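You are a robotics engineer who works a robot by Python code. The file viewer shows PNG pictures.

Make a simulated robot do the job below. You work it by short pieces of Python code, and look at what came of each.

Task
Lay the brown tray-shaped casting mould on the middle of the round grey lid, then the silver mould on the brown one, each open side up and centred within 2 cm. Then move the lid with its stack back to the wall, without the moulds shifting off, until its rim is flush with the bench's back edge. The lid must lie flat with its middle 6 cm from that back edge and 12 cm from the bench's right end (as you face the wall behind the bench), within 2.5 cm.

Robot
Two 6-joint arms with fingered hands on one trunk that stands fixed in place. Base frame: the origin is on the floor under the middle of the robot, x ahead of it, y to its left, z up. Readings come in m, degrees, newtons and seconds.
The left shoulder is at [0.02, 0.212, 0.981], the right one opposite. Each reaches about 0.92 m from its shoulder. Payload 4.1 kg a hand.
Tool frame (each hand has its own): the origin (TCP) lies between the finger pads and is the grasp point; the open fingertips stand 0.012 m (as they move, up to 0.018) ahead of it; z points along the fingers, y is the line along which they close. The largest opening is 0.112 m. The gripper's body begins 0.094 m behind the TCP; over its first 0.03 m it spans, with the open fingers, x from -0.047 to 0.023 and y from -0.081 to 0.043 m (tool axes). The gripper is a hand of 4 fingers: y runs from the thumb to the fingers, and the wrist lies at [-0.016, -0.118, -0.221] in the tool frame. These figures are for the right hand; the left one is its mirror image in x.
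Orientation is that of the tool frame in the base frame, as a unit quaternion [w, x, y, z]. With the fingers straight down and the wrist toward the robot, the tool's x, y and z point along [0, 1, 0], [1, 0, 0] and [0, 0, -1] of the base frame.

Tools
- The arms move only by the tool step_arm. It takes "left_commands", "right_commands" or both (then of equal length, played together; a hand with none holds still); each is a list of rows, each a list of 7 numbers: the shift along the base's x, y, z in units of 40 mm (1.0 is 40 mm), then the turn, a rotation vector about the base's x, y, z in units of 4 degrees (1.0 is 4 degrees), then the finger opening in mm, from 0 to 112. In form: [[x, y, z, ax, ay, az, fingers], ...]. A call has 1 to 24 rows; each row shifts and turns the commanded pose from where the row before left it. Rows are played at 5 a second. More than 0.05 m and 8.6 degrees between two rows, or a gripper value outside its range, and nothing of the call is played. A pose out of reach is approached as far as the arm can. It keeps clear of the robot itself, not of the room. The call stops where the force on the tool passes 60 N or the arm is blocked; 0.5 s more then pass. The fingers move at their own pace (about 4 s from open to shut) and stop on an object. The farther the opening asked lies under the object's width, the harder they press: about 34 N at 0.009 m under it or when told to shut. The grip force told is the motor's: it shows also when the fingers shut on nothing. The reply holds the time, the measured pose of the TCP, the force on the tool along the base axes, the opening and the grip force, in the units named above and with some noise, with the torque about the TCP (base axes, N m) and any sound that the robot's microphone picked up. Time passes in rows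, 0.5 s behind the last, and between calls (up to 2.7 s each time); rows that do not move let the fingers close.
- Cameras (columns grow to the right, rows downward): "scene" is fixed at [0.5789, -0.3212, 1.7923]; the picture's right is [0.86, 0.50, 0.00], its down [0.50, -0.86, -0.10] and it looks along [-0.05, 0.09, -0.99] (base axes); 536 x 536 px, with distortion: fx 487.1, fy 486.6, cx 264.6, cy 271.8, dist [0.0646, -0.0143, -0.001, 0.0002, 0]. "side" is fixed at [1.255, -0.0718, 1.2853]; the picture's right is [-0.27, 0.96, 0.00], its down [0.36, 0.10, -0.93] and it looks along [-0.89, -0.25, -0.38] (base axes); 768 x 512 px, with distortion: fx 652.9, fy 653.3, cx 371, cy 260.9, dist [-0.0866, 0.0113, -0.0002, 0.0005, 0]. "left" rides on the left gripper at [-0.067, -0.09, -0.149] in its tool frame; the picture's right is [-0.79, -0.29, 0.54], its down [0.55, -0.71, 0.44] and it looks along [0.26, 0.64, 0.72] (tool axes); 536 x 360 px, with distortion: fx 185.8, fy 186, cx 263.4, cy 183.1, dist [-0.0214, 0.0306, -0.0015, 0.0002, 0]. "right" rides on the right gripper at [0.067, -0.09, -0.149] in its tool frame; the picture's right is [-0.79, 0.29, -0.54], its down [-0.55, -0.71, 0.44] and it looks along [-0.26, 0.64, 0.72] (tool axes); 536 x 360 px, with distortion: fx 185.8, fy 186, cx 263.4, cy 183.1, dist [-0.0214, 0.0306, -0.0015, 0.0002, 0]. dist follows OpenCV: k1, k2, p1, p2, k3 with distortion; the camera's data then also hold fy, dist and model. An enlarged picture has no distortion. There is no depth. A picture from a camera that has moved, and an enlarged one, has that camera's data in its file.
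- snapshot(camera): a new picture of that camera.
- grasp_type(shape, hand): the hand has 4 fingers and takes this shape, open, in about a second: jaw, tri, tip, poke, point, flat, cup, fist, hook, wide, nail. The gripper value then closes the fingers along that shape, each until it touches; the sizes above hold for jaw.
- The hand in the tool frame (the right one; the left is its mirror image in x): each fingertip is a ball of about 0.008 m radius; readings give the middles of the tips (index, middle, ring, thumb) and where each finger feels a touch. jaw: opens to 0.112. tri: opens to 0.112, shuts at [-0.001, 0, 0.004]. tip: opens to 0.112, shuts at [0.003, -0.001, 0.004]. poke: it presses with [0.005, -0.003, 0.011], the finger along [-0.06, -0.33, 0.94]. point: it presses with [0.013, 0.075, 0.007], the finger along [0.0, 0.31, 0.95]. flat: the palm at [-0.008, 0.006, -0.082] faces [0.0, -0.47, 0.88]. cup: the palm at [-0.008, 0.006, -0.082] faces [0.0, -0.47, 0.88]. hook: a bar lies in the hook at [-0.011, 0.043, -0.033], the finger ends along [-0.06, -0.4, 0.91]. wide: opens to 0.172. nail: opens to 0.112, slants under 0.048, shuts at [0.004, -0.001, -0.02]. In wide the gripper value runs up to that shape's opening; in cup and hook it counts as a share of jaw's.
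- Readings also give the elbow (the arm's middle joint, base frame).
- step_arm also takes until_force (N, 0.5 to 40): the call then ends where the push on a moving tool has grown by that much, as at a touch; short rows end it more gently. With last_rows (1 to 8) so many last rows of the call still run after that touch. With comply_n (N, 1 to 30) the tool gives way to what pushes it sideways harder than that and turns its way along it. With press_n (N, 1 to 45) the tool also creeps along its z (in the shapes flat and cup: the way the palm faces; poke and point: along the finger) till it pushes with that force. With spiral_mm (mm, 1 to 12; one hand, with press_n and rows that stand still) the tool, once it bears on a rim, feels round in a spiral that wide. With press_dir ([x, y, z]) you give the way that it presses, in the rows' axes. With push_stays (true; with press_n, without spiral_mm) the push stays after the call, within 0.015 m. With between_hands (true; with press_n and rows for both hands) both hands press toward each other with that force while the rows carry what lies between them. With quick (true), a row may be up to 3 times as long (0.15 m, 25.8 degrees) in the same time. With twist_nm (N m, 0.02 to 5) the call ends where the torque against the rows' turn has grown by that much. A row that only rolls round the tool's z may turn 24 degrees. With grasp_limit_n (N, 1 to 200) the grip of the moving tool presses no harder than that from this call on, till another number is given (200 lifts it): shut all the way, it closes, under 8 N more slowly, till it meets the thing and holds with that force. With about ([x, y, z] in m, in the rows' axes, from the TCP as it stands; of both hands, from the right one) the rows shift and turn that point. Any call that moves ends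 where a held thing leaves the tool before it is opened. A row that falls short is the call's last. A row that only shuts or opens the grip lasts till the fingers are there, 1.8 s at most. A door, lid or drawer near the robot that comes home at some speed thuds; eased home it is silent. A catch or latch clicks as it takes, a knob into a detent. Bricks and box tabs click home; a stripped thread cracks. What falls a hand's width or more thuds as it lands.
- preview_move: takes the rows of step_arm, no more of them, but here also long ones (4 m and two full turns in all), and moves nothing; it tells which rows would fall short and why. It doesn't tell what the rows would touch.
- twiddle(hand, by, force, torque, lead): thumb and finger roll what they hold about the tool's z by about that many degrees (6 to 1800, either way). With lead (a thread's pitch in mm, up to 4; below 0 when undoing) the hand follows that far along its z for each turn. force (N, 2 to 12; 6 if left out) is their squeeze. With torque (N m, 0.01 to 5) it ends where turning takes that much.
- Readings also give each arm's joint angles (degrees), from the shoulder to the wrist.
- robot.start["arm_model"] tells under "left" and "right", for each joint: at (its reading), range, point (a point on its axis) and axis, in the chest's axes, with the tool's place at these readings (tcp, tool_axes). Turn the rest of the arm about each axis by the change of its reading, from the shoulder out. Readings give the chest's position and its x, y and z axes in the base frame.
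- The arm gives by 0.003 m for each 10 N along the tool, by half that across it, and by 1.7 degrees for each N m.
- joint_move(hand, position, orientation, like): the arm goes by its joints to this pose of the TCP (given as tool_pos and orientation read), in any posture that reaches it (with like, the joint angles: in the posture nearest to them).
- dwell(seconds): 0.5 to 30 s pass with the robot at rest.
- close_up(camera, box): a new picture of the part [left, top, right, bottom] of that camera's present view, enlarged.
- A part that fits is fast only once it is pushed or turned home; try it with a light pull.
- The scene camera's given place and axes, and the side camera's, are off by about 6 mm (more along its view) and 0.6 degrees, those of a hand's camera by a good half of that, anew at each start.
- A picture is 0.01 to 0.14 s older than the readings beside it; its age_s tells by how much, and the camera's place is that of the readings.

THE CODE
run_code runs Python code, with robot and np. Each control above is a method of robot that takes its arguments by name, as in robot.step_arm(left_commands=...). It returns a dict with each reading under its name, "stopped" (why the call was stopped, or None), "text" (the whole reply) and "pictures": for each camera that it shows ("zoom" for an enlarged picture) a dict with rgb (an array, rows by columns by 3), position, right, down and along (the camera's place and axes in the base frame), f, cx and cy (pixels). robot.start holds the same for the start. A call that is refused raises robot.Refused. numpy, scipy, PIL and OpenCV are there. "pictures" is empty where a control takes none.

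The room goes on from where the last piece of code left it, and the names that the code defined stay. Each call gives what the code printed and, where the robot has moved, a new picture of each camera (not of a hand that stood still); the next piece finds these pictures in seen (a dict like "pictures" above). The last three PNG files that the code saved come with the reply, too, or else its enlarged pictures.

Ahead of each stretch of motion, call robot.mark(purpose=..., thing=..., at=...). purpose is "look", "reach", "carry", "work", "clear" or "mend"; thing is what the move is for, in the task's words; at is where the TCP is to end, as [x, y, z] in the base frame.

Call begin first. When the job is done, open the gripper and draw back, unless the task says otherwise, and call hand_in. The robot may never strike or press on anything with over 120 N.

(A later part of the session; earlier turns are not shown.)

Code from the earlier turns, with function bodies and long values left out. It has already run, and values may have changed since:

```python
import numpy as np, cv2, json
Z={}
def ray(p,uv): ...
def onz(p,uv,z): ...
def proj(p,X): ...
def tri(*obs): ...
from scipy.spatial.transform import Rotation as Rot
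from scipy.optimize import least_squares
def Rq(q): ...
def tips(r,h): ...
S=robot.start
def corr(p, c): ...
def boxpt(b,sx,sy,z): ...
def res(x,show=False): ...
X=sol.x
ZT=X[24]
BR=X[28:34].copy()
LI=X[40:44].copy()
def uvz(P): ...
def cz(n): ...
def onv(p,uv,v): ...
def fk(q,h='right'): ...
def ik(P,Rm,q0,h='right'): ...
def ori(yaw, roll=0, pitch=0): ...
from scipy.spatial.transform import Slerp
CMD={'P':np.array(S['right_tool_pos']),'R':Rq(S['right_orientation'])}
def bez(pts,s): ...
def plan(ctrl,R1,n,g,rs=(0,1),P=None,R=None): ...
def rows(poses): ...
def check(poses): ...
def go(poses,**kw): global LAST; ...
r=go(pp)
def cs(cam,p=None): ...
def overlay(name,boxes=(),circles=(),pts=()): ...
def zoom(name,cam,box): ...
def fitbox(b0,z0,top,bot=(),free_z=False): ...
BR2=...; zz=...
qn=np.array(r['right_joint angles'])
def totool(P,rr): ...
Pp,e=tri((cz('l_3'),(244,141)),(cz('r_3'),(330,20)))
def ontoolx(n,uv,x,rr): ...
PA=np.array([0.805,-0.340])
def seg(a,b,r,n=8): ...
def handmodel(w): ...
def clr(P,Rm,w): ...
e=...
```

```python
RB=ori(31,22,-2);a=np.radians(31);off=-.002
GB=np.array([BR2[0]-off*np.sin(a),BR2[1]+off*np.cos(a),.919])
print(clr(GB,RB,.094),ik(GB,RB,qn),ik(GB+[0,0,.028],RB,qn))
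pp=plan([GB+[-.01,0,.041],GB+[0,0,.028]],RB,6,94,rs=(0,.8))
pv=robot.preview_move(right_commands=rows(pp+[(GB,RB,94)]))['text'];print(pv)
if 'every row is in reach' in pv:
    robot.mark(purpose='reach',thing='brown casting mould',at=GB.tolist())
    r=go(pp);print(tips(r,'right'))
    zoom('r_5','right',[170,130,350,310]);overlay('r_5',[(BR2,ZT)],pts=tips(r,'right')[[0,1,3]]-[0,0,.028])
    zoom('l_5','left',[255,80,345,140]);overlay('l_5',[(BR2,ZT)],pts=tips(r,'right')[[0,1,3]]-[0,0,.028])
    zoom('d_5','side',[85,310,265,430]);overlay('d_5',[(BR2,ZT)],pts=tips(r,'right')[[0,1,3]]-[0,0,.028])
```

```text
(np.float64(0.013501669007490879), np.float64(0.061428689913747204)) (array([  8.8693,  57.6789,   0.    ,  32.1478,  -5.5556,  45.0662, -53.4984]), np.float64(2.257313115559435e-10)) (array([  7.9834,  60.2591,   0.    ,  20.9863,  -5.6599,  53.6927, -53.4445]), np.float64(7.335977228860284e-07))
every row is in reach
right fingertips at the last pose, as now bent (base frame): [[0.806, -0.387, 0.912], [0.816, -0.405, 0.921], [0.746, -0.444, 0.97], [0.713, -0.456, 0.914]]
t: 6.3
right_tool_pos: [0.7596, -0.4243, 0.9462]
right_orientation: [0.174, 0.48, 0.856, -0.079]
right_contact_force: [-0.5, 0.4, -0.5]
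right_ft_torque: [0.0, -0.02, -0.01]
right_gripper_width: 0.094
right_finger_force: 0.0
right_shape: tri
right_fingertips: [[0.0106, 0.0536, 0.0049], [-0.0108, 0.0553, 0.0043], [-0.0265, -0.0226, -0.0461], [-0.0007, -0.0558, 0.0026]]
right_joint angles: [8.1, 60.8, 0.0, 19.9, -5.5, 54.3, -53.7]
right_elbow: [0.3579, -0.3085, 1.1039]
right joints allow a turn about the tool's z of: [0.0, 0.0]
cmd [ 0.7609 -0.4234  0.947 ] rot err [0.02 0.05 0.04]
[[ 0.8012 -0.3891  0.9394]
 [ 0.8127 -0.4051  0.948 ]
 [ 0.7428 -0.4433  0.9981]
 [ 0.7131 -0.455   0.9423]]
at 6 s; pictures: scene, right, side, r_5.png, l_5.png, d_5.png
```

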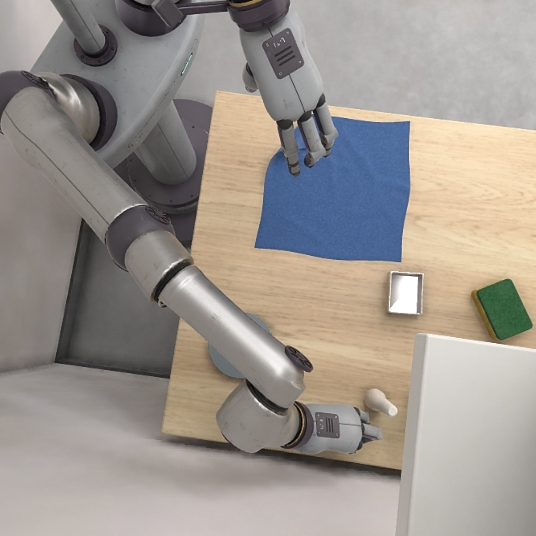

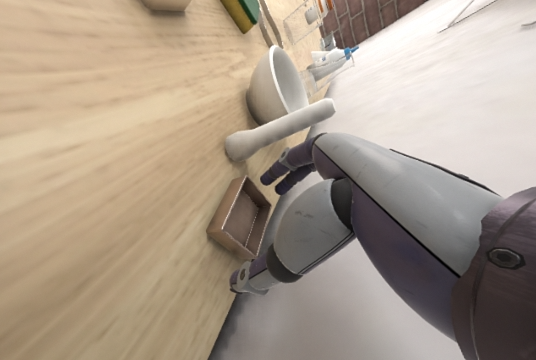

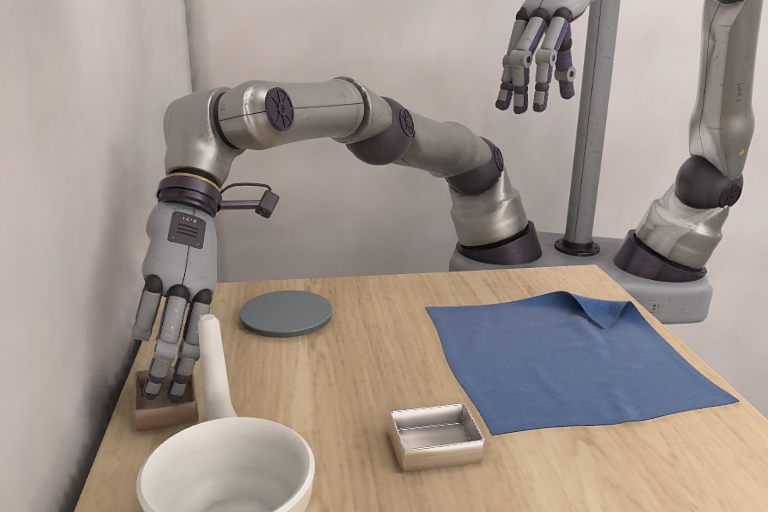

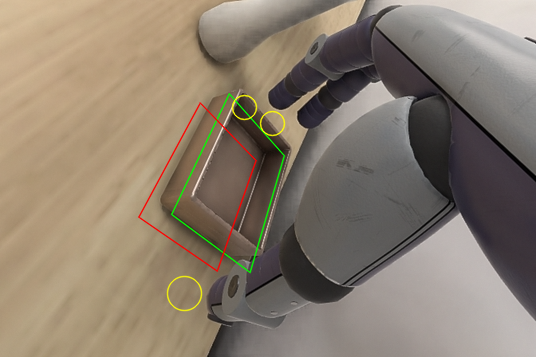

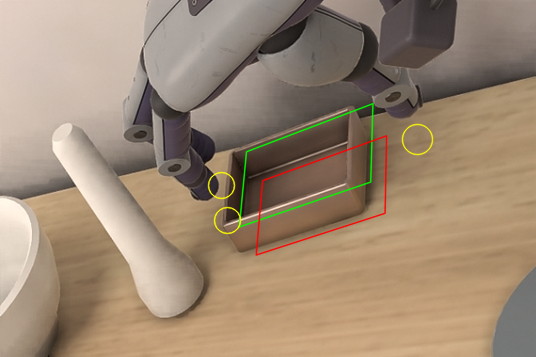

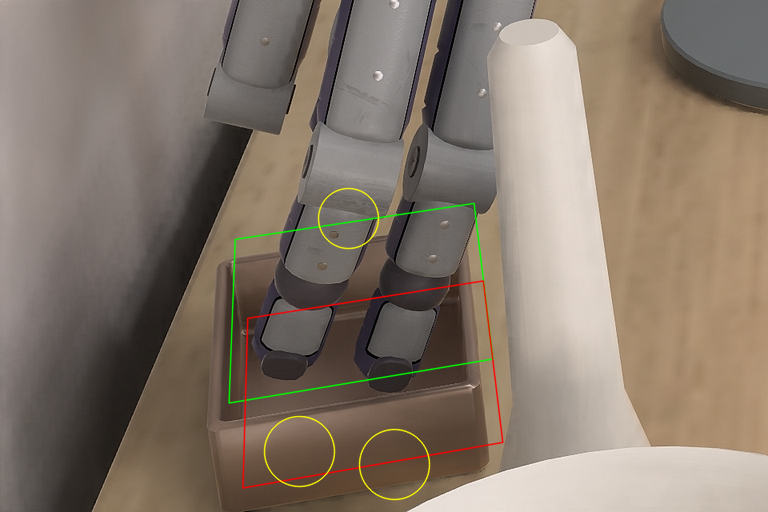

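```python
old={k:seen[k] for k in seen}
zoom('d_6','side',[85,310,265,430]);
print('zoom diff',np.abs(cv2.GaussianBlur(Z['d_6']['rgb'].astype(float)-Z['d_5']['rgb'],(0,0),2))[400:512,190:500].max())
rr=robot.snapshot(camera='side');print({k:v for k,v in rr.items() if k!='pictures'})
print('diff to the end of the move',np.abs(cv2.GaussianBlur(rr['pictures']['side']['rgb'].astype(float)-r['pictures']['side']['rgb'],(0,0),1))[400:435,125:205].max() if 'side' in r['pictures'] else r['pictures'].keys())
zoom('d_6','side',[100,345,235,435]);zoom('l_6','left',[270,88,342,136]);zoom('r_6','right',[175,170,310,260])
```

```text
zoom diff 1.1829909247502146
{'stopped': None, 'text': 'taken', 'taken': ''}
diff to the end of the move dict_keys([])
at 6 s; pictures: d_6.png, l_6.png, r_6.png
```

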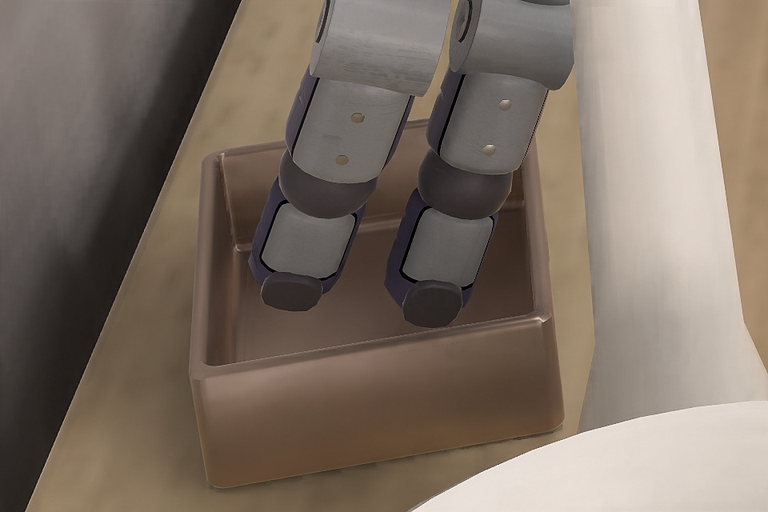

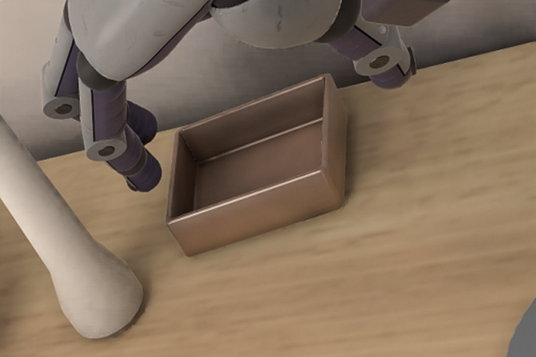

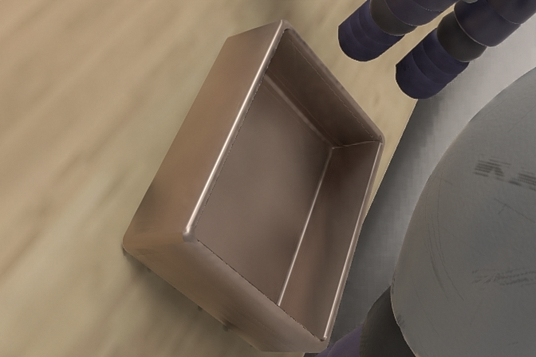

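```python
BR3,zz=fitbox(BR2,ZT,[('d_6',(-1,-1),(202,156)),('d_6',(1,-1),(189,377)),('d_6',(1,1),(553,318)),('l_6',(-1,-1),(330,72)),('l_6',(-1,1),(326,172)),('l_6',(1,1),(165,223)),('l_6',(1,-1),(176,129)),('r_6',(1,1),(283,19)),('r_6',(-1,1),(183,239)),('r_6',(1,-1),(386,139)),('r_6',(-1,-1),(326,347))],
 [('d_6',(1,-1),(207,490)),('d_6',(1,1),(565,429)),('l_6',(1,1),(186,258)),('l_6',(-1,1),(345,207)),('r_6',(-1,1),(120,249))],True)
print(BR3,np.degrees(BR3[2]),zz,uvz([BR3[0],BR3[1],0]))
rr=robot.dwell(seconds=1.0);print(rr['t'],rr['right_tool_pos'],rr['right_contact_force']);LAST=rr
zoom('d_7','side',[100,345,235,435]);zoom('l_7','left',[270,88,342,136]);zoom('r_7','right',[175,170,310,260])
for n in ('d_7','l_7','r_7'): overlay(n,[(BR3,zz)])
```

```text
res mm [-0.4 -0.5 -0.1  0.2 -1.2 -0.   0.1 -0.6  0.2 -1.8  0.3 -0.  -0.3  0.4 -0.3 -1.8 -0.8 -0.6 -0.4 -1.6 -0.7  1.5  0.1  0.4 -1.   0.2  0.5 -0.2 -0.1 -0.4 -1.3
 -1.2  0. ]
[ 0.7711 -0.4197  0.5706  0.0736  0.0582  0.0232] 32.69331344884358 0.9020959790180246 [0.3046 0.0523 0.    ]
7.3 [0.7596, -0.4244, 0.9464] [-0.2, 0.2, 1.3]
at 7 s; pictures: scene, side, d_7.png, l_7.png, r_7.png
```

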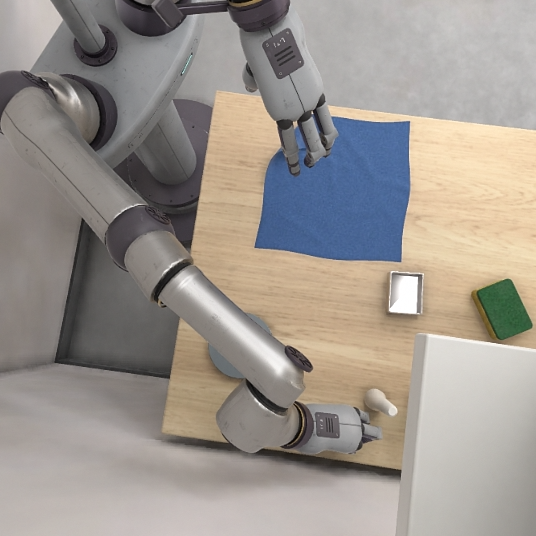

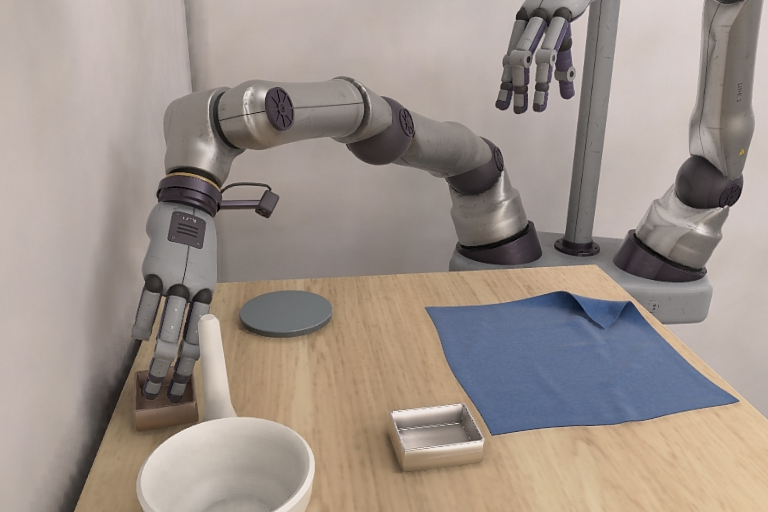

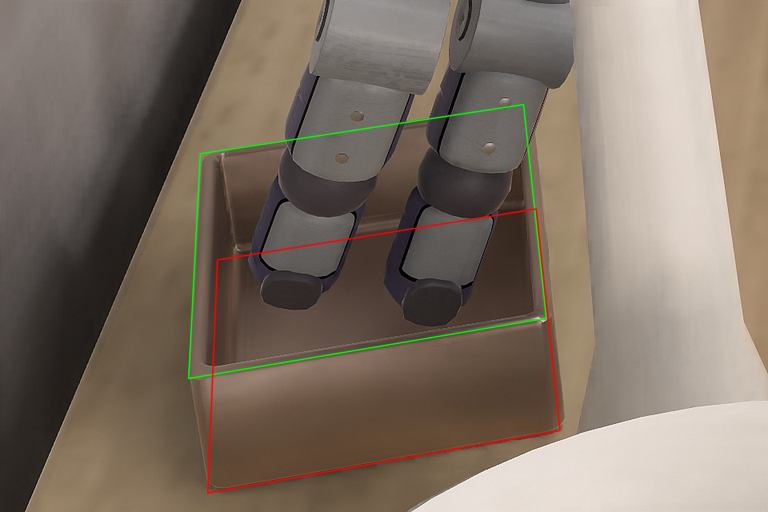

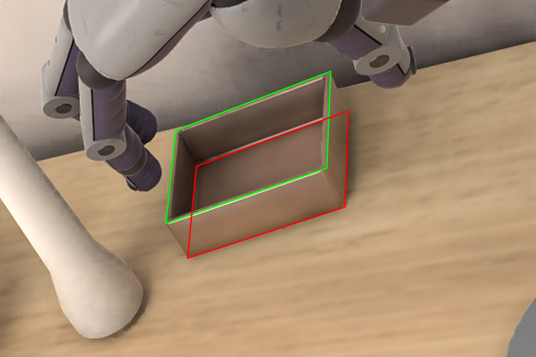

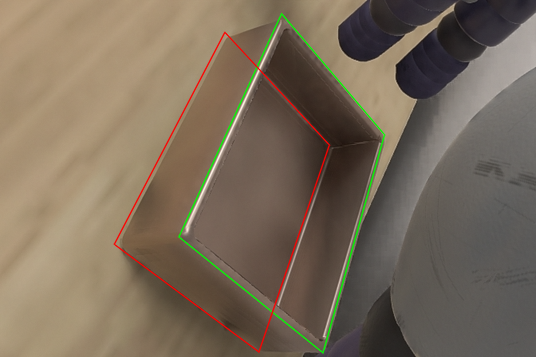

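```python
qn=np.array(LAST['right_joint angles'])
FT=np.array(LAST['right_fingertips'])[[0,1,3]]
A3=np.array([np.cos(BR3[2]),np.sin(BR3[2]),0]);B3=np.array([-A3[1],A3[0],0]);M3=np.array([BR3[0],BR3[1],ZT])
def inm(P): P=np.array(P)-M3;return np.stack([P@A3,P@B3,P[...,2]],-1)
print('now',inm(tips(LAST,'right')))
for yaw,roll,pitch in ((31,22,-2),(31,24,-3),(30,24,-3),(29,23,-3),(29,24,-3),(28,23,-3),(28,24,-3),(30,25,-3)):
    for off in (0,-.003):
        Rm=ori(yaw,roll,pitch);P=M3+off*B3+.001*A3;P[2]=.919
        q,e=ik(P,Rm,qn);q2,e2=ik(P+[0,0,.022],Rm,qn)
        print(yaw,roll,pitch,off,'clear',np.round(clr(P,Rm,.094),4),'elbow',round(q[3]),round(e,4),round(q2[3]),round(e2,4),inm(P+FT@Rm.T).round(4).tolist())
```

```text
now [[ 0.0417  0.0094  0.038 ]
 [ 0.0428 -0.0102  0.0466]
 [-0.0366 -0.0047  0.0968]
 [-0.068   0.0015  0.0409]]
31 22 -2 0 clear [0.006  0.0613] elbow 14 0.0005 14 0.0038 [[0.055, 0.0071, 0.0107], [0.0561, -0.0125, 0.0193], [-0.0547, -0.0007, 0.0135]]
31 22 -2 -0.003 clear [0.0083 0.0583] elbow 14 0.002 14 0.0053 [[0.055, 0.0041, 0.0107], [0.0561, -0.0155, 0.0193], [-0.0547, -0.0037, 0.0135]]
31 24 -3 0 clear [0.0054 0.0617] elbow 32 0.0 24 0.0 [[0.055, 0.0072, 0.0112], [0.0561, -0.0121, 0.0205], [-0.0546, -0.0012, 0.0127]]
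31 24 -3 -0.003 clear [0.0075 0.0588] elbow 29 0.0 15 0.0001 [[0.055, 0.0042, 0.0112], [0.0561, -0.0151, 0.0205], [-0.0546, -0.0042, 0.0127]]
30 24 -3 0 clear [0.0056 0.0607] elbow 33 0.0 26 0.0 [[0.0551, 0.0063, 0.0112], [0.0559, -0.013, 0.0205], [-0.0547, -0.0003, 0.0127]]
30 24 -3 -0.003 clear [0.0078 0.0578] elbow 30 0.0 21 0.0 [[0.0551, 0.0033, 0.0112], [0.0559, -0.016, 0.0205], [-0.0547, -0.0033, 0.0127]]
29 23 -3 0 clear [0.0064 0.0597] elbow 31 0.0 22 0.0 [[0.0552, 0.0055, 0.0114], [0.0557, -0.014, 0.0204], [-0.0547, 0.0008, 0.0126]]
29 23 -3 -0.003 clear [0.0087 0.0568] elbow 28 0.0 15 0.0007 [[0.0552, 0.0025, 0.0114], [0.0557, -0.017, 0.0204], [-0.0547, -0.0022, 0.0126]]
29 24 -3 0 clear [0.0059 0.0598] elbow 35 0.0 28 0.0 [[0.0552, 0.0054, 0.0112], [0.0557, -0.014, 0.0205], [-0.0547, 0.0007, 0.0127]]
29 24 -3 -0.003 clear [0.0082 0.0568] elbow 32 0.0 24 0.0 [[0.0552, 0.0024, 0.0112], [0.0557, -0.017, 0.0205], [-0.0547, -0.0023, 0.0127]]
28 23 -3 0 clear [0.0068 0.0587] elbow 33 0.0 25 0.0 [[0.0553, 0.0045, 0.0114], [0.0554, -0.015, 0.0204], [-0.0546, 0.0018, 0.0126]]
28 23 -3 -0.003 clear [0.0091 0.0558] elbow 29 0.0 15 0.0 [[0.0553, 0.0015, 0.0114], [0.0554, -0.018, 0.0204], [-0.0546, -0.0012, 0.0126]]
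28 24 -3 0 clear [0.0063 0.0588] elbow 36 0.0 30 0.0 [[0.0553, 0.0044, 0.0112], [0.0554, -0.0149, 0.0205], [-0.0546, 0.0017, 0.0127]]
28 24 -3 -0.003 clear [0.0086 0.0558] elbow 33 0.0 26 0.0 [[0.0553, 0.0014, 0.0112], [0.0554, -0.0179, 0.0205], [-0.0546, -0.0013, 0.0127]]
30 25 -3 0 clear [0.0052 0.0608] elbow 37 0.0 31 0.0 [[0.0551, 0.0062, 0.0111], [0.0559, -0.013, 0.0207], [-0.0547, -0.0004, 0.0127]]
30 25 -3 -0.003 clear [0.0074 0.0578] elbow 34 0.0 28 0.0 [[0.0551, 0.0032, 0.0111], [0.0559, -0.016, 0.0207], [-0.0547, -0.0034, 0.0127]]
at 7 s; pictures: none, as the robot has not moved
```

```python
Pp,e=tri((cz('l_7'),(105,150)),(cz('d_7'),(461,17)),(cz('r_5'),(314,48)));print('index PIP disc',totool(Pp,LAST),e,'dist to pestle axis',np.linalg.norm(Pp[:2]-PA),'model now',clr(np.array(LAST['right_tool_pos']),RB,.094))
for yaw,roll,pitch in ((29,24,-3),(28,23,-3),(27,23,-3),(27,24,-3),(26,22,-3)):
    for off,back in ((-.005,.002),(-.007,.002)):
        Rm=ori(yaw,roll,pitch);P=M3+off*B3-back*A3;P[2]=.9185
        q,e=ik(P,Rm,qn);q2,e2=ik(P+[0,0,.022],Rm,qn)
        print(yaw,roll,pitch,off,'clear',np.round(clr(P,Rm,.094),4),'elbow',round(q[3]),round(e,4),round(q2[3]),round(e2,4),inm(P+FT@Rm.T).round(4).tolist())
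zoom('s_7','scene',[310,375,410,475])
```

```text
index PIP disc [ 0.0143  0.052  -0.0396] [0.005, 0.0105, 0.0055] dist to pestle axis 0.03766866068578542 model now (np.float64(0.014966825964541667), np.float64(0.0610202721992018))
29 24 -3 -0.005 clear [0.0117 0.0543] elbow 32 0.0 25 0.0 [[0.0522, 0.0004, 0.0107], [0.0527, -0.019, 0.02], [-0.0577, -0.0043, 0.0122]]
29 24 -3 -0.007 clear [0.0132 0.0523] elbow 30 0.0 20 0.0 [[0.0522, -0.0016, 0.0107], [0.0527, -0.021, 0.02], [-0.0577, -0.0063, 0.0122]]
28 23 -3 -0.005 clear [0.0126 0.0533] elbow 30 0.0 18 0.0 [[0.0523, -0.0005, 0.0109], [0.0524, -0.02, 0.0199], [-0.0576, -0.0032, 0.0121]]
28 23 -3 -0.007 clear [0.0138 0.0513] elbow 27 0.0 15 0.0008 [[0.0523, -0.0025, 0.0109], [0.0524, -0.022, 0.0199], [-0.0576, -0.0052, 0.0121]]
27 23 -3 -0.005 clear [0.0127 0.0523] elbow 31 0.0 22 0.0 [[0.0524, -0.0014, 0.0109], [0.0521, -0.0209, 0.0199], [-0.0576, -0.0023, 0.0121]]
27 23 -3 -0.007 clear [0.0133 0.0503] elbow 29 0.0 15 0.0002 [[0.0524, -0.0034, 0.0109], [0.0521, -0.0229, 0.0199], [-0.0576, -0.0043, 0.0121]]
27 24 -3 -0.005 clear [0.0122 0.0523] elbow 35 0.0 29 0.0 [[0.0524, -0.0015, 0.0107], [0.0521, -0.0209, 0.02], [-0.0576, -0.0024, 0.0122]]
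27 24 -3 -0.007 clear [0.0127 0.0504] elbow 33 0.0 26 0.0 [[0.0524, -0.0035, 0.0107], [0.0521, -0.0229, 0.02], [-0.0576, -0.0044, 0.0122]]
26 22 -3 -0.005 clear [0.0127 0.0513] elbow 29 0.0 15 0.0004 [[0.0525, -0.0023, 0.011], [0.0518, -0.0219, 0.0197], [-0.0575, -0.0012, 0.0121]]
26 22 -3 -0.007 clear [0.0133 0.0493] elbow 26 0.0 15 0.0014 [[0.0525, -0.0043, 0.011], [0.0518, -0.0239, 0.0197], [-0.0575, -0.0032, 0.0121]]
at 7 s; pictures: s_7.png
```

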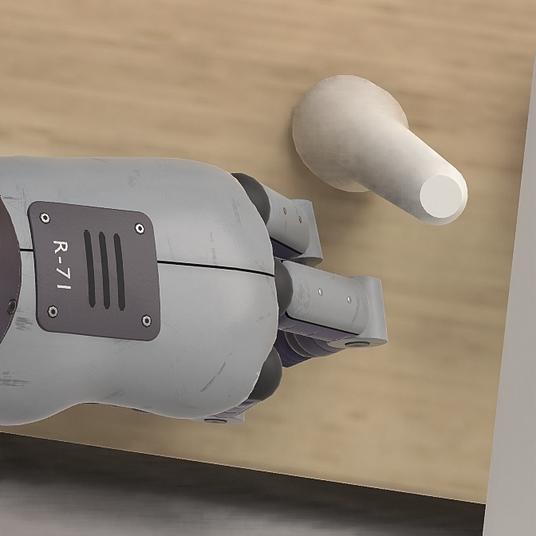

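```python
RB0=CMD['R'].copy();RB=ori(29,24,-3);GB=M3-.005*B3-.001*A3;GB[2]=.919
P_=CMD['P'];sl=Slerp([0,1],Rot.from_matrix([RB0,RB]))
pp=[]
for f,z in ((.5,.9465),(.9,.9445),(1,.940),(1,.933),(1,.926),(1,.921),(1,.919)):
    p=P_+(GB-P_)*f;p[2]=z;pp.append((p,sl(f).as_matrix(),94))
pv=robot.preview_move(right_commands=rows(pp))['text'];print(pv)
if 'every row is in reach' in pv:
    robot.mark(purpose='reach',thing='brown casting mould',at=GB.tolist())
    r=go(pp,until_force=5);print(inm(tips(r,'right')))
    if not r['stopped']:
        r=go([(GB,RB,62)],grasp_limit_n=12);print(inm(tips(r,'right')))
    zoom('d_8','side',[85,325,250,435]);zoom('l_8','left',[262,84,346,140]);zoom('r_8','right',[170,130,350,310])
```

```text
every row is in reach
right fingertips at the last pose, as now bent (base frame): [[0.817, -0.391, 0.913], [0.827, -0.408, 0.922], [0.756, -0.443, 0.97], [0.726, -0.455, 0.913]]
t: 7.6
right_tool_pos: [0.7596, -0.4244, 0.9464]
right_orientation: [0.174, 0.48, 0.856, -0.079]
right_contact_force: [-0.5, -0.3, 0.1]
right_ft_torque: [-0.02, -0.02, 0.0]
right_gripper_width: 0.094
right_finger_force: 0.0
right_shape: tri
right_fingertips: [[0.0106, 0.0536, 0.0049], [-0.0108, 0.0553, 0.0043], [-0.0265, -0.0226, -0.0461], [-0.0007, -0.0558, 0.0026]]
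right_joint angles: [8.1, 60.7, 0.0, 19.9, -5.5, 54.2, -53.7]
right_elbow: [0.3579, -0.3085, 1.1039]
right hand out of reach, approached as far as the arm can: row 1 (row 1: the arm is stretched; short by 0.008 m and 1.0 degrees)
right joints allow a turn about the tool's z of: [0.0, 0.0]
cmd [ 0.773  -0.4244  0.919 ] rot err [1.29 1.85 1.65]
[[ 0.0417  0.0094  0.038 ]
 [ 0.0428 -0.0102  0.0466]
 [-0.0366 -0.0047  0.0968]
 [-0.068   0.0015  0.0409]]
t: 8.9
right_tool_pos: [0.7596, -0.4244, 0.9464]
right_orientation: [0.174, 0.48, 0.856, -0.079]
right_contact_force: [-1.1, 0.4, 0.1]
right_mean force: [0.41, -0.02, -0.17]
right_ft_torque: [0.03, 0.02, -0.01]
right_gripper_width: 0.0619
right_finger_force: 0.0
right_shape: tri
right_fingertips: [[0.0101, 0.0385, 0.0041], [-0.0104, 0.039, 0.0041], [-0.0276, -0.0224, -0.0448], [-0.0005, -0.0405, 0.0031]]
right_joint angles: [8.1, 60.7, 0.0, 19.9, -5.5, 54.2, -53.7]
right_elbow: [0.3579, -0.3085, 1.1039]
right joints allow a turn about the tool's z of: [0.0, 0.0]
cmd [ 0.773  -0.4244  0.919 ] rot err [1.29 1.85 1.65]
[[ 0.0266  0.0095  0.0385]
 [ 0.0266 -0.0095  0.0462]
 [-0.0364 -0.0062  0.096 ]
 [-0.0526  0.0013  0.0409]]
at 9 s; pictures: scene, right, side, d_8.png, l_8.png, r_8.png
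```

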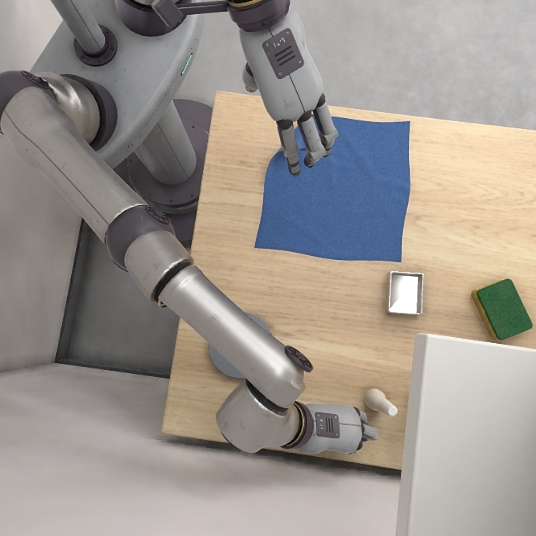

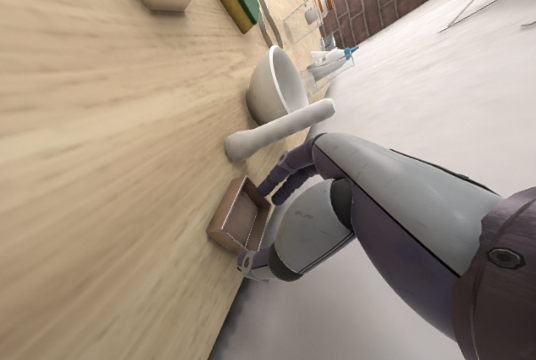

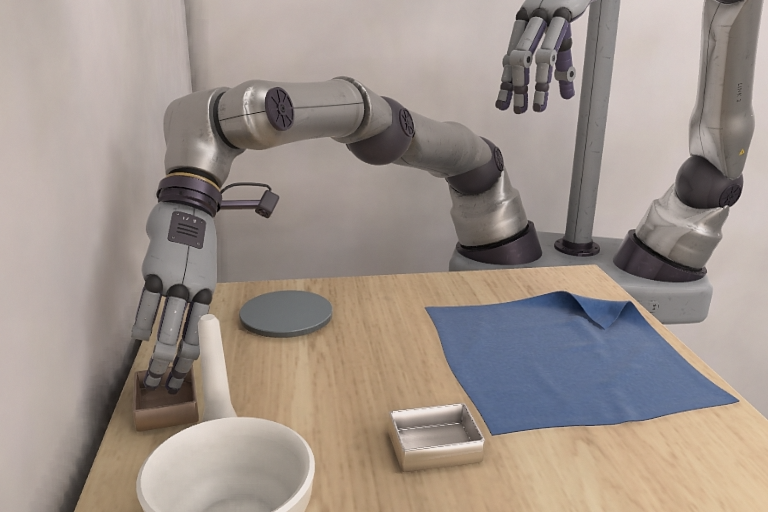

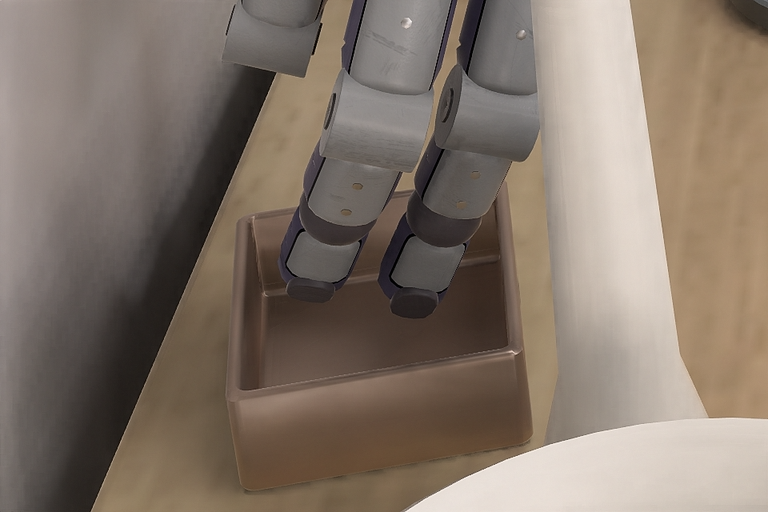

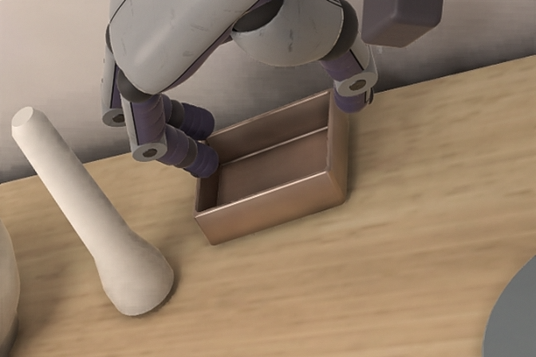

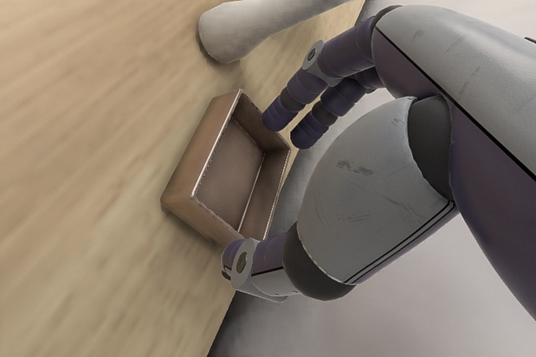

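```python
def go(poses,**kw):
    global LAST
    r=robot.step_arm(right_commands=rows(poses),**kw);LAST=r
    err=np.linalg.norm(np.array(r['right_tool_pos'])-poses[-1][0])
    r['ok']=not r['stopped'] and 'out of reach' not in r['text'] and err<.004
    if not r['ok']: CMD['P']=np.array(r['right_tool_pos']);CMD['R']=Rq(r['right_orientation'])
    else: CMD['P'],CMD['R']=poses[-1][0].copy(),poses[-1][1].copy()
    print('\n'.join(l for l in r['text'].split('\n') if not l.startswith(('left','chest'))))
    print('ok',r['ok'],'stopped',r['stopped'],'goal',poses[-1][0],'err',round(err,4))
    return r
CMD['P']=np.array(LAST['right_tool_pos']);CMD['R']=RB0.copy()
RB=ori(28,24.5,-3);GB=M3-.005*B3-.002*A3;GB[2]=.9185
P_=CMD['P'];sl=Slerp([0,1],Rot.from_matrix([RB0,RB]))
pp=[]
for fr,f,z in ((.3,.05,.9462),(.6,.25,.9458),(.85,.5,.945),(1,.75,.944),(1,.92,.943),(1,1,.942)):
    p=P_+(GB-P_)*f;p[2]=z;pp.append((p,sl(fr).as_matrix(),94))
pd=[(np.array([GB[0],GB[1],z]),RB,94) for z in (.937,.930,.924,.920,GB[2])]
check(pp+pd);print(clr(GB,RB,.094),inm(GB+FT@RB.T),GB+np.array(LAST['right_fingertips'])@RB.T)
```

```text
max step 0.007000000000000006 1.11765882763406
[0.293 0.052 0.946] [  8  57   0  30  -7  48 -52] wrist [0.157 0.102 1.152] cam [0.181 0.155 1.054] 0.0
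[0.295 0.051 0.946] [  8  56   0  32  -9  45 -50] wrist [0.159 0.105 1.15 ] cam [0.184 0.157 1.052] 0.0
[0.298 0.05  0.945] [  7  56   0  33 -10  44 -49] wrist [0.161 0.107 1.148] cam [0.188 0.158 1.049] 0.0
[0.301 0.048 0.944] [  7  57   0  32 -11  43 -48] wrist [0.164 0.108 1.146] cam [0.191 0.158 1.047] 0.0
[0.303 0.047 0.943] [  7  58   0  30 -10  45 -49] wrist [0.166 0.107 1.145] cam [0.193 0.157 1.046] 0.0
[0.304 0.047 0.942] [  7  58   0  29 -10  45 -49] wrist [0.167 0.107 1.144] cam [0.194 0.157 1.045] 0.0
[0.304 0.047 0.937] [  8  58   0  31 -10  44 -49] wrist [0.167 0.107 1.139] cam [0.194 0.157 1.04 ] 0.0
[0.304 0.047 0.93 ] [  8  58   0  33 -10  42 -49] wrist [0.167 0.107 1.132] cam [0.194 0.157 1.033] 0.0
[0.304 0.047 0.924] [  8  58   0  34 -10  40 -49] wrist [0.167 0.107 1.126] cam [0.194 0.157 1.027] 0.0
[0.304 0.047 0.92 ] [  8  58   0  35 -11  40 -48] wrist [0.167 0.107 1.122] cam [0.194 0.157 1.023] 0.0
[0.304 0.047 0.918] [  8  57   0  36 -11  39 -48] wrist [0.167 0.107 1.121] cam [0.194 0.157 1.022] 0.0
every row is in reach
right fingertips at the last pose, as now bent (base frame): [[0.802, -0.399, 0.912], [0.812, -0.416, 0.921], [0.754, -0.442, 0.969], [0.738, -0.445, 0.913]]
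(np.float64(0.011795806915608763), np.float64(0.0533410671486052)) [[ 0.0523 -0.0007  0.0106]
 [ 0.0524 -0.0199  0.0201]
 [-0.0576 -0.0034  0.0122]] [[ 0.8024 -0.3995  0.9124]
 [ 0.8115 -0.4157  0.9209]
 [ 0.7536 -0.4428  0.9696]
 [ 0.7378 -0.4462  0.914 ]]
at 9 s; pictures: scene, side
```

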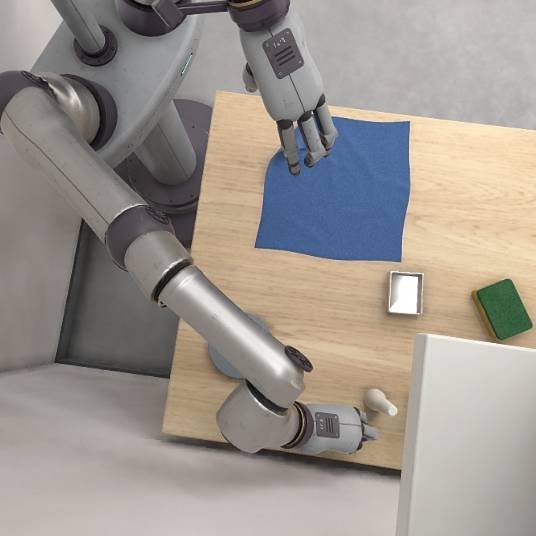

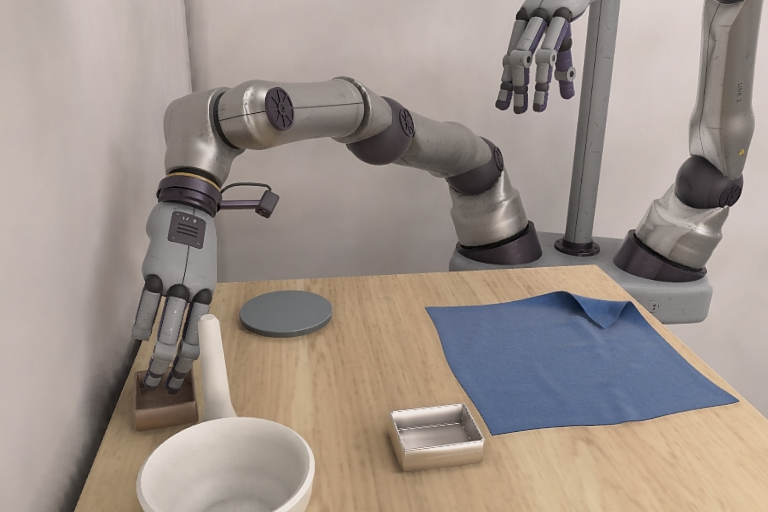

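```python
robot.mark(purpose='mend',thing='brown casting mould',at=pp[-1][0].tolist())
r=go(pp);T=inm(tips(r,'right'));print(T)
if r['ok'] and min(T[0,0],T[1,0])>.049 and T[3,0]<-.049:
    robot.mark(purpose='reach',thing='brown casting mould',at=GB.tolist())
    r=go(pd);print(inm(tips(r,'right')))
zoom('d_8','side',[85,325,250,435]);zoom('l_8','left',[262,84,346,140]);zoom('r_8','right',[190,130,370,310])
```

```text
t: 10.4
right_tool_pos: [0.7723, -0.4236, 0.9422]
right_orientation: [0.192, 0.498, 0.841, -0.089]
right_contact_force: [-1.0, 0.2, 0.3]
right_ft_torque: [-0.02, -0.02, 0.0]
right_gripper_width: 0.0949
right_finger_force: 0.1
right_shape: tri
right_fingertips: [[0.011, 0.0545, 0.0039], [-0.0109, 0.0551, 0.0044], [-0.0276, -0.0224, -0.0448], [-0.0005, -0.0555, 0.0034]]
right_joint angles: [7.2, 60.1, 0.0, 24.9, -10.0, 47.5, -49.1]
right_elbow: [0.3568, -0.3045, 1.1097]
right joints allow a turn about the tool's z of: [10.0, 0.0]
ok True stopped None goal [ 0.7721 -0.425   0.942 ] err 0.0014
[[ 0.0541  0.0012  0.0348]
 [ 0.0531 -0.019   0.0434]
 [-0.026  -0.0091  0.0919]
 [-0.0565 -0.0025  0.0354]]
t: 11.9
right_tool_pos: [0.7734, -0.4241, 0.9179]
right_orientation: [0.192, 0.498, 0.841, -0.089]
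right_contact_force: [-0.2, 0.1, 0.3]
right_ft_torque: [0.0, 0.03, 0.03]
right_gripper_width: 0.0949
right_finger_force: 0.0
right_shape: tri
right_fingertips: [[0.011, 0.0545, 0.0039], [-0.0109, 0.0551, 0.0044], [-0.0276, -0.0224, -0.0448], [-0.0005, -0.0555, 0.0034]]
right_joint angles: [8.0, 58.6, 0.0, 33.1, -10.5, 40.9, -48.5]
right_elbow: [0.3514, -0.3121, 1.1182]
right joints allow a turn about the tool's z of: [0.0, 0.0]
ok True stopped None goal [ 0.7721 -0.425   0.9185] err 0.0017
[[ 0.0547  0.0002  0.0105]
 [ 0.0538 -0.02    0.0191]
 [-0.0254 -0.0102  0.0676]
 [-0.0558 -0.0035  0.0111]]
at 12 s; pictures: scene, right, side, d_8.png, l_8.png, r_8.png
```

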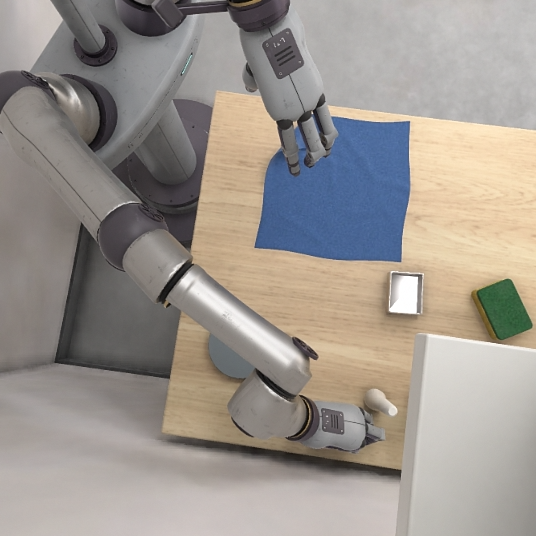

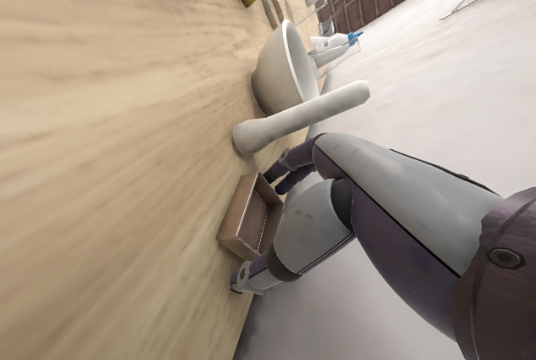

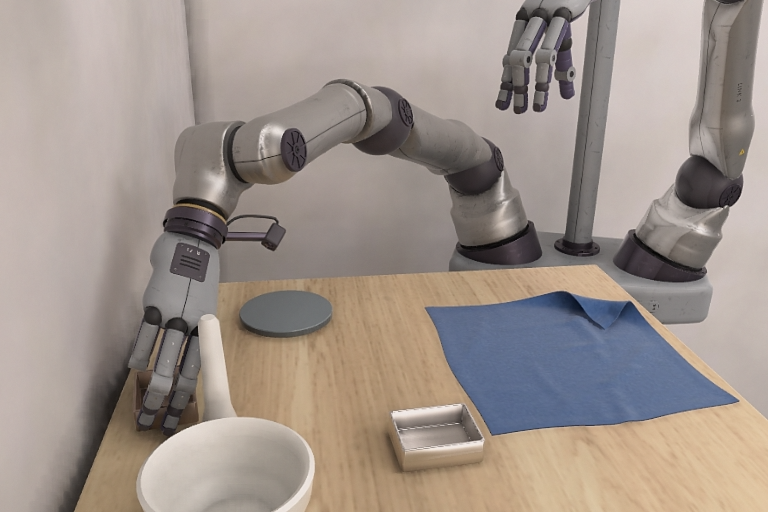

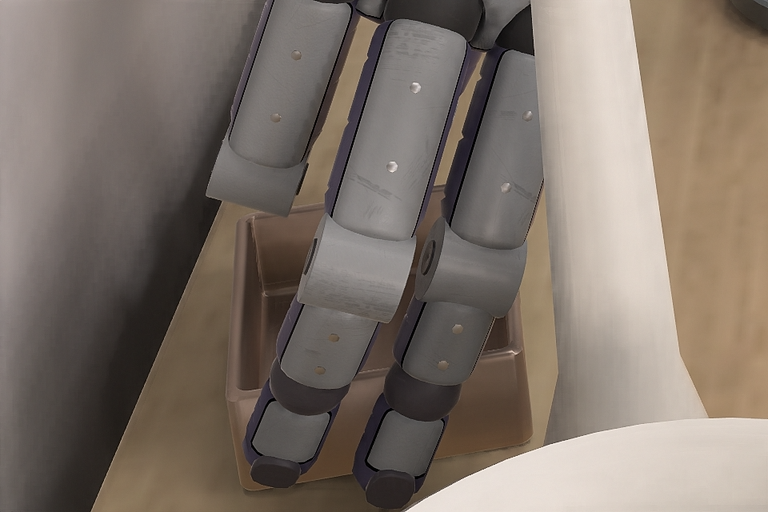

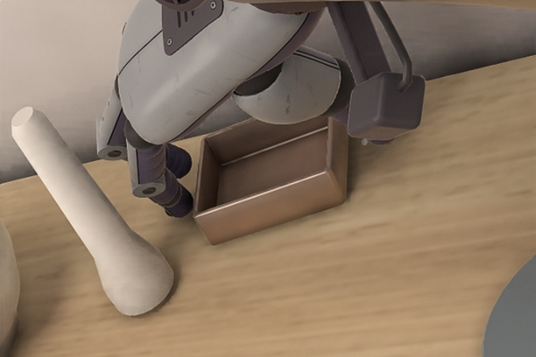

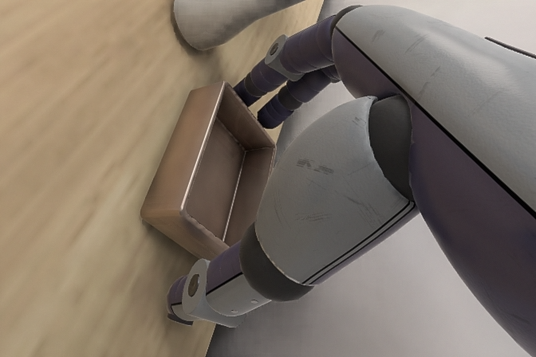

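```python
r=go([(GB,RB,62)],grasp_limit_n=12);print(inm(tips(r,'right')))
zoom('d_9','side',[85,325,250,435]);zoom('l_9','left',[262,84,346,140]);zoom('r_9','right',[190,160,340,270])
```

```text
t: 13.4
right_tool_pos: [0.7735, -0.4241, 0.9178]
right_orientation: [0.192, 0.498, 0.841, -0.089]
right_contact_force: [0.4, 0.7, 0.6]
right_mean force: [-0.06, -0.03, 0.04]
right_ft_torque: [-0.03, 0.0, 0.03]
right_gripper_width: 0.0711
right_finger_force: 12.3
right_shape: tri
right_fingertips: [[0.01, 0.042, 0.0051], [-0.0113, 0.0437, 0.0043], [-0.0269, -0.0238, -0.0573], [-0.0006, -0.0447, 0.0026]]
right_touch: [[0.0093, 0.0365, 0.0053], [-0.0115, 0.0376, 0.0038], -, [0.0013, -0.0376, 0.0034]]
right_joint angles: [8.0, 58.6, 0.0, 33.0, -10.5, 40.9, -48.5]
right_elbow: [0.3514, -0.3121, 1.1182]
right joints allow a turn about the tool's z of: [0.0, 0.0]
ok True stopped None goal [ 0.7721 -0.425   0.9185] err 0.0018
[[ 0.0423 -0.0006  0.0092]
 [ 0.0425 -0.0197  0.0188]
 [-0.0268 -0.0043  0.0785]
 [-0.045  -0.0039  0.0123]]
at 13 s; pictures: scene, right, side, d_9.png, l_9.png, r_9.png
```

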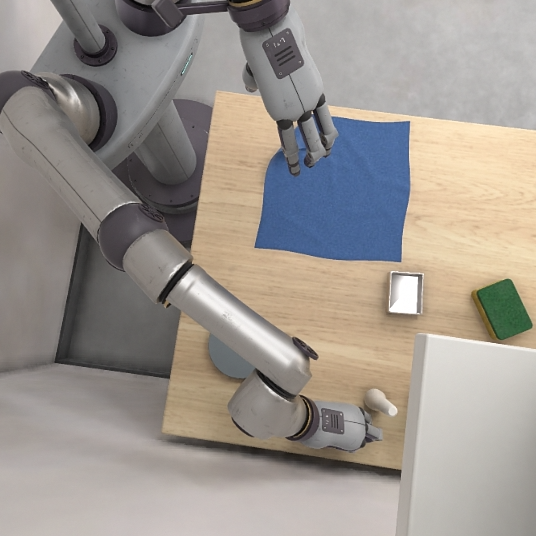

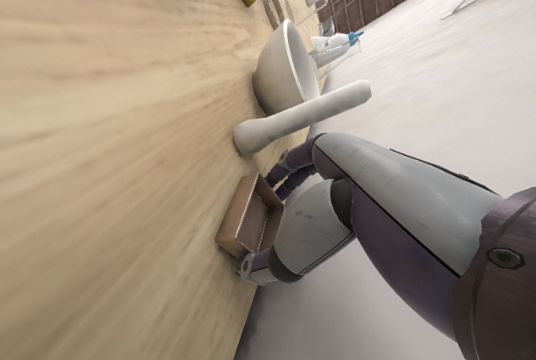

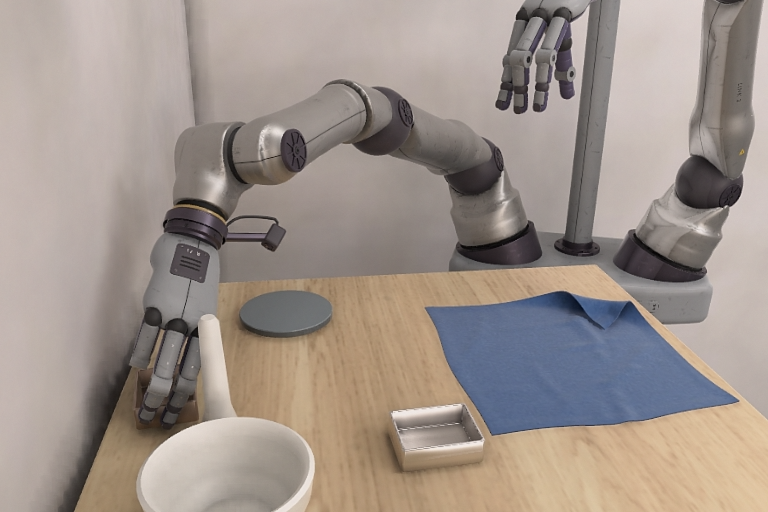

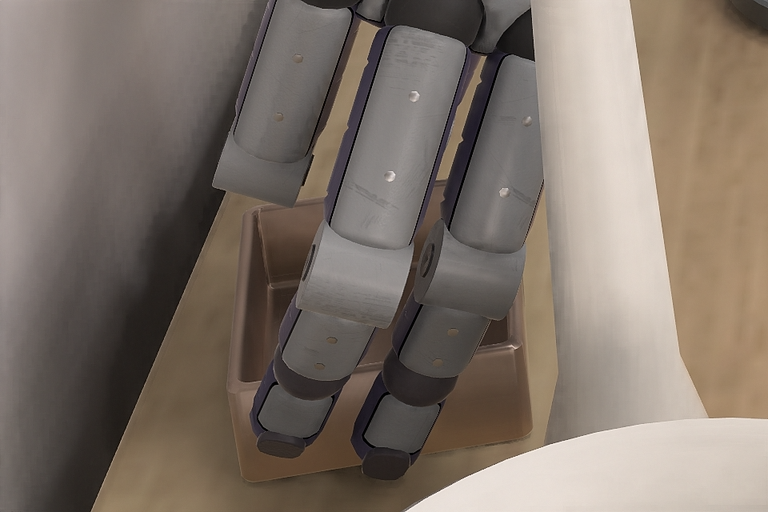

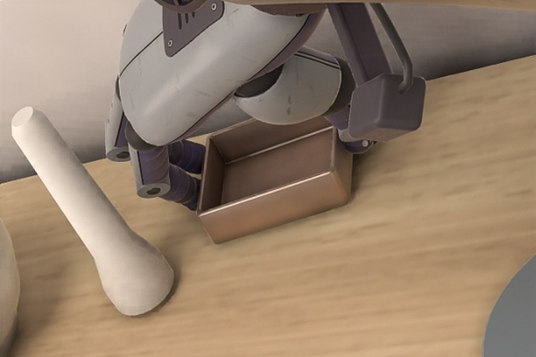

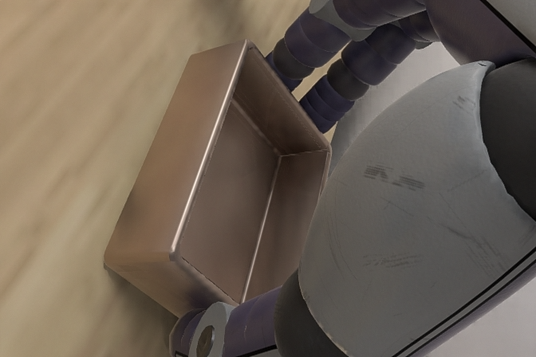

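```python
BR4,zz=fitbox(BR3,ZT,[('d_9',(-1,-1),(243,211)),('d_9',(1,-1),(226,391)),('d_9',(1,1),(524,347)),('l_9',(-1,1),(336,170)),('l_9',(1,1),(197,215)),('l_9',(1,-1),(207,134)),('r_9',(1,1),(247,39)),('r_9',(-1,1),(170,259)),('r_9',(1,-1),(333,149))],
 [('d_9',(1,-1),(241,483)),('d_9',(1,1),(533,436)),('l_9',(1,1),(214,245)),('l_9',(-1,1),(351,203)),('r_9',(-1,1),(102,264))],True)
print(BR4,np.degrees(BR4[2]),zz)
HOFF=totool([BR4[0],BR4[1],ZT],LAST);print(HOFF)
qn=np.array(LAST['right_joint angles'])
LT=np.array([LI[0],LI[1],ZT+LI[3]])
for yaw in (55,45,38,28,20,10,0,-10,-23):
    Rm=ori(yaw,24.5,-3);P1=LT-Rm@HOFF
    pp=plan([CMD['P']+[-.012,-.002,.06],P1+[.02,-.005,.07],P1+[0,0,.012]],Rm,14,62,rs=(.12,.9))+[(P1,Rm,62)]
    q=qn;Q=[]
    for p,rm,g in pp:
        q,e=ik(p,rm,q);Q.append(q)
    Q=np.array(Q);print(yaw,'j4',Q[:,3].round().astype(int),'\n   j5',Q[:,4].round().astype(int),'\n   j6',Q[:,5].round().astype(int),uvz(fk(q)[2][5]))
```

```text
res mm [ 0.2 -0.6  0.4  0.2 -0.9 -0.2 -0.4  0.4 -0.   0.6  0.1  0.8  1.3 -0.4  0.5  0.9  0.9  0.1  0.5  0.4 -0.5  0.3  0.7  0.5 -0.1  0.4 -0.2  0.5  0. ]
[ 0.7682 -0.4201  0.5505  0.0736  0.0582  0.0232] 31.544158014884285 0.9019149838170112
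[ 0.0121 -0.0034  0.0122]
55 j4 [36 40 46 52 58 64 69 74 78 82 85 88 91 92 93] 
   j5 [-11 -11 -11  -8  -4   0   4   9  13  18  21  24  25  27  28] 
   j6 [40 39 37 35 34 34 33 34 34 35 35 35 33 32 31] [-0.0254  0.1605  1.1298]
45 j4 [36 40 46 53 60 67 73 79 84 89 92 95 98 99 99] 
   j5 [-11 -11 -12 -10  -8  -6  -3   0   4   8  12  15  17  18  21] 
   j6 [40 39 36 34 32 30 28 27 26 25 24 23 21 21 19] [-0.0253  0.1856  1.1298]
38 j4 [ 36  40  46  54  62  69  76  83  89  94  98 102 104 105 106] 
   j5 [-11 -11 -12 -12 -12 -11 -10  -9  -7  -5  -3   0   1   2   4] 
   j6 [40 39 36 33 30 28 25 23 20 18 16 14 12 11 10] [-0.0227  0.203   1.1298]
28 j4 [ 36  40  47  55  64  73  81  90  98 106 114 113 114 113 112] 
   j5 [ -11  -11  -12  -14  -16  -19  -23  -29  -37  -51  -89 -137 -144 -149 -158] 
   j6 [40 39 36 32 28 25 21 17 13  9  3 -2 -2 -2 -2] [-0.0025  0.2309  1.1379]
20 j4 [ 36  40  47  56  66  76  85  95 104 110 114 117 117 117 116] 
   j5 [ -11  -11  -13  -16  -21  -27  -37  -50  -69  -91 -110 -126 -139 -147 -156] 
   j6 [40 39 36 31 27 23 19 15 11  9  8  7  6  6  6] [-0.0063  0.2449  1.1299]
10 j4 [ 36  40  47  57  68  79  89  98 105 111 115 118 120 121 121] 
   j5 [ -11  -11  -13  -19  -27  -38  -54  -72  -87  -99 -108 -116 -122 -126 -132] 
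   j6 [40 39 35 31 26 21 18 16 15 16 17 18 18 18 18] [0.0081 0.2655 1.1299]
0 j4 [ 36  40  48  59  70  81  91  99 105 110 115 118 120 121 122] 
   j5 [ -11  -11  -14  -21  -33  -49  -67  -81  -91  -98 -103 -108 -112 -115 -119] 
   j6 [40 39 35 30 24 21 19 20 22 24 27 28 28 28 29] [0.0259 0.2831 1.1299]
-10 j4 [ 36  40  48  60  72  83  92  99 104 109 113 116 119 120 121] 
   j5 [ -11  -11  -14  -24  -39  -58  -75  -85  -91  -95  -98 -100 -104 -106 -109] 
   j6 [40 39 35 29 24 21 22 25 29 32 36 38 38 38 38] [0.0466 0.2975 1.1299]
-23 j4 [ 36  40  48  61  74  84  92  97 102 106 109 112 115 116 117] 
   j5 [-11 -11 -15 -28 -47 -67 -79 -86 -89 -90 -90 -91 -93 -95 -97] 
   j6 [40 38 34 28 24 24 27 32 38 43 47 49 49 49 48] [0.0765 0.3104 1.1299]
at 13 s; pictures: none, as the robot has not moved
```

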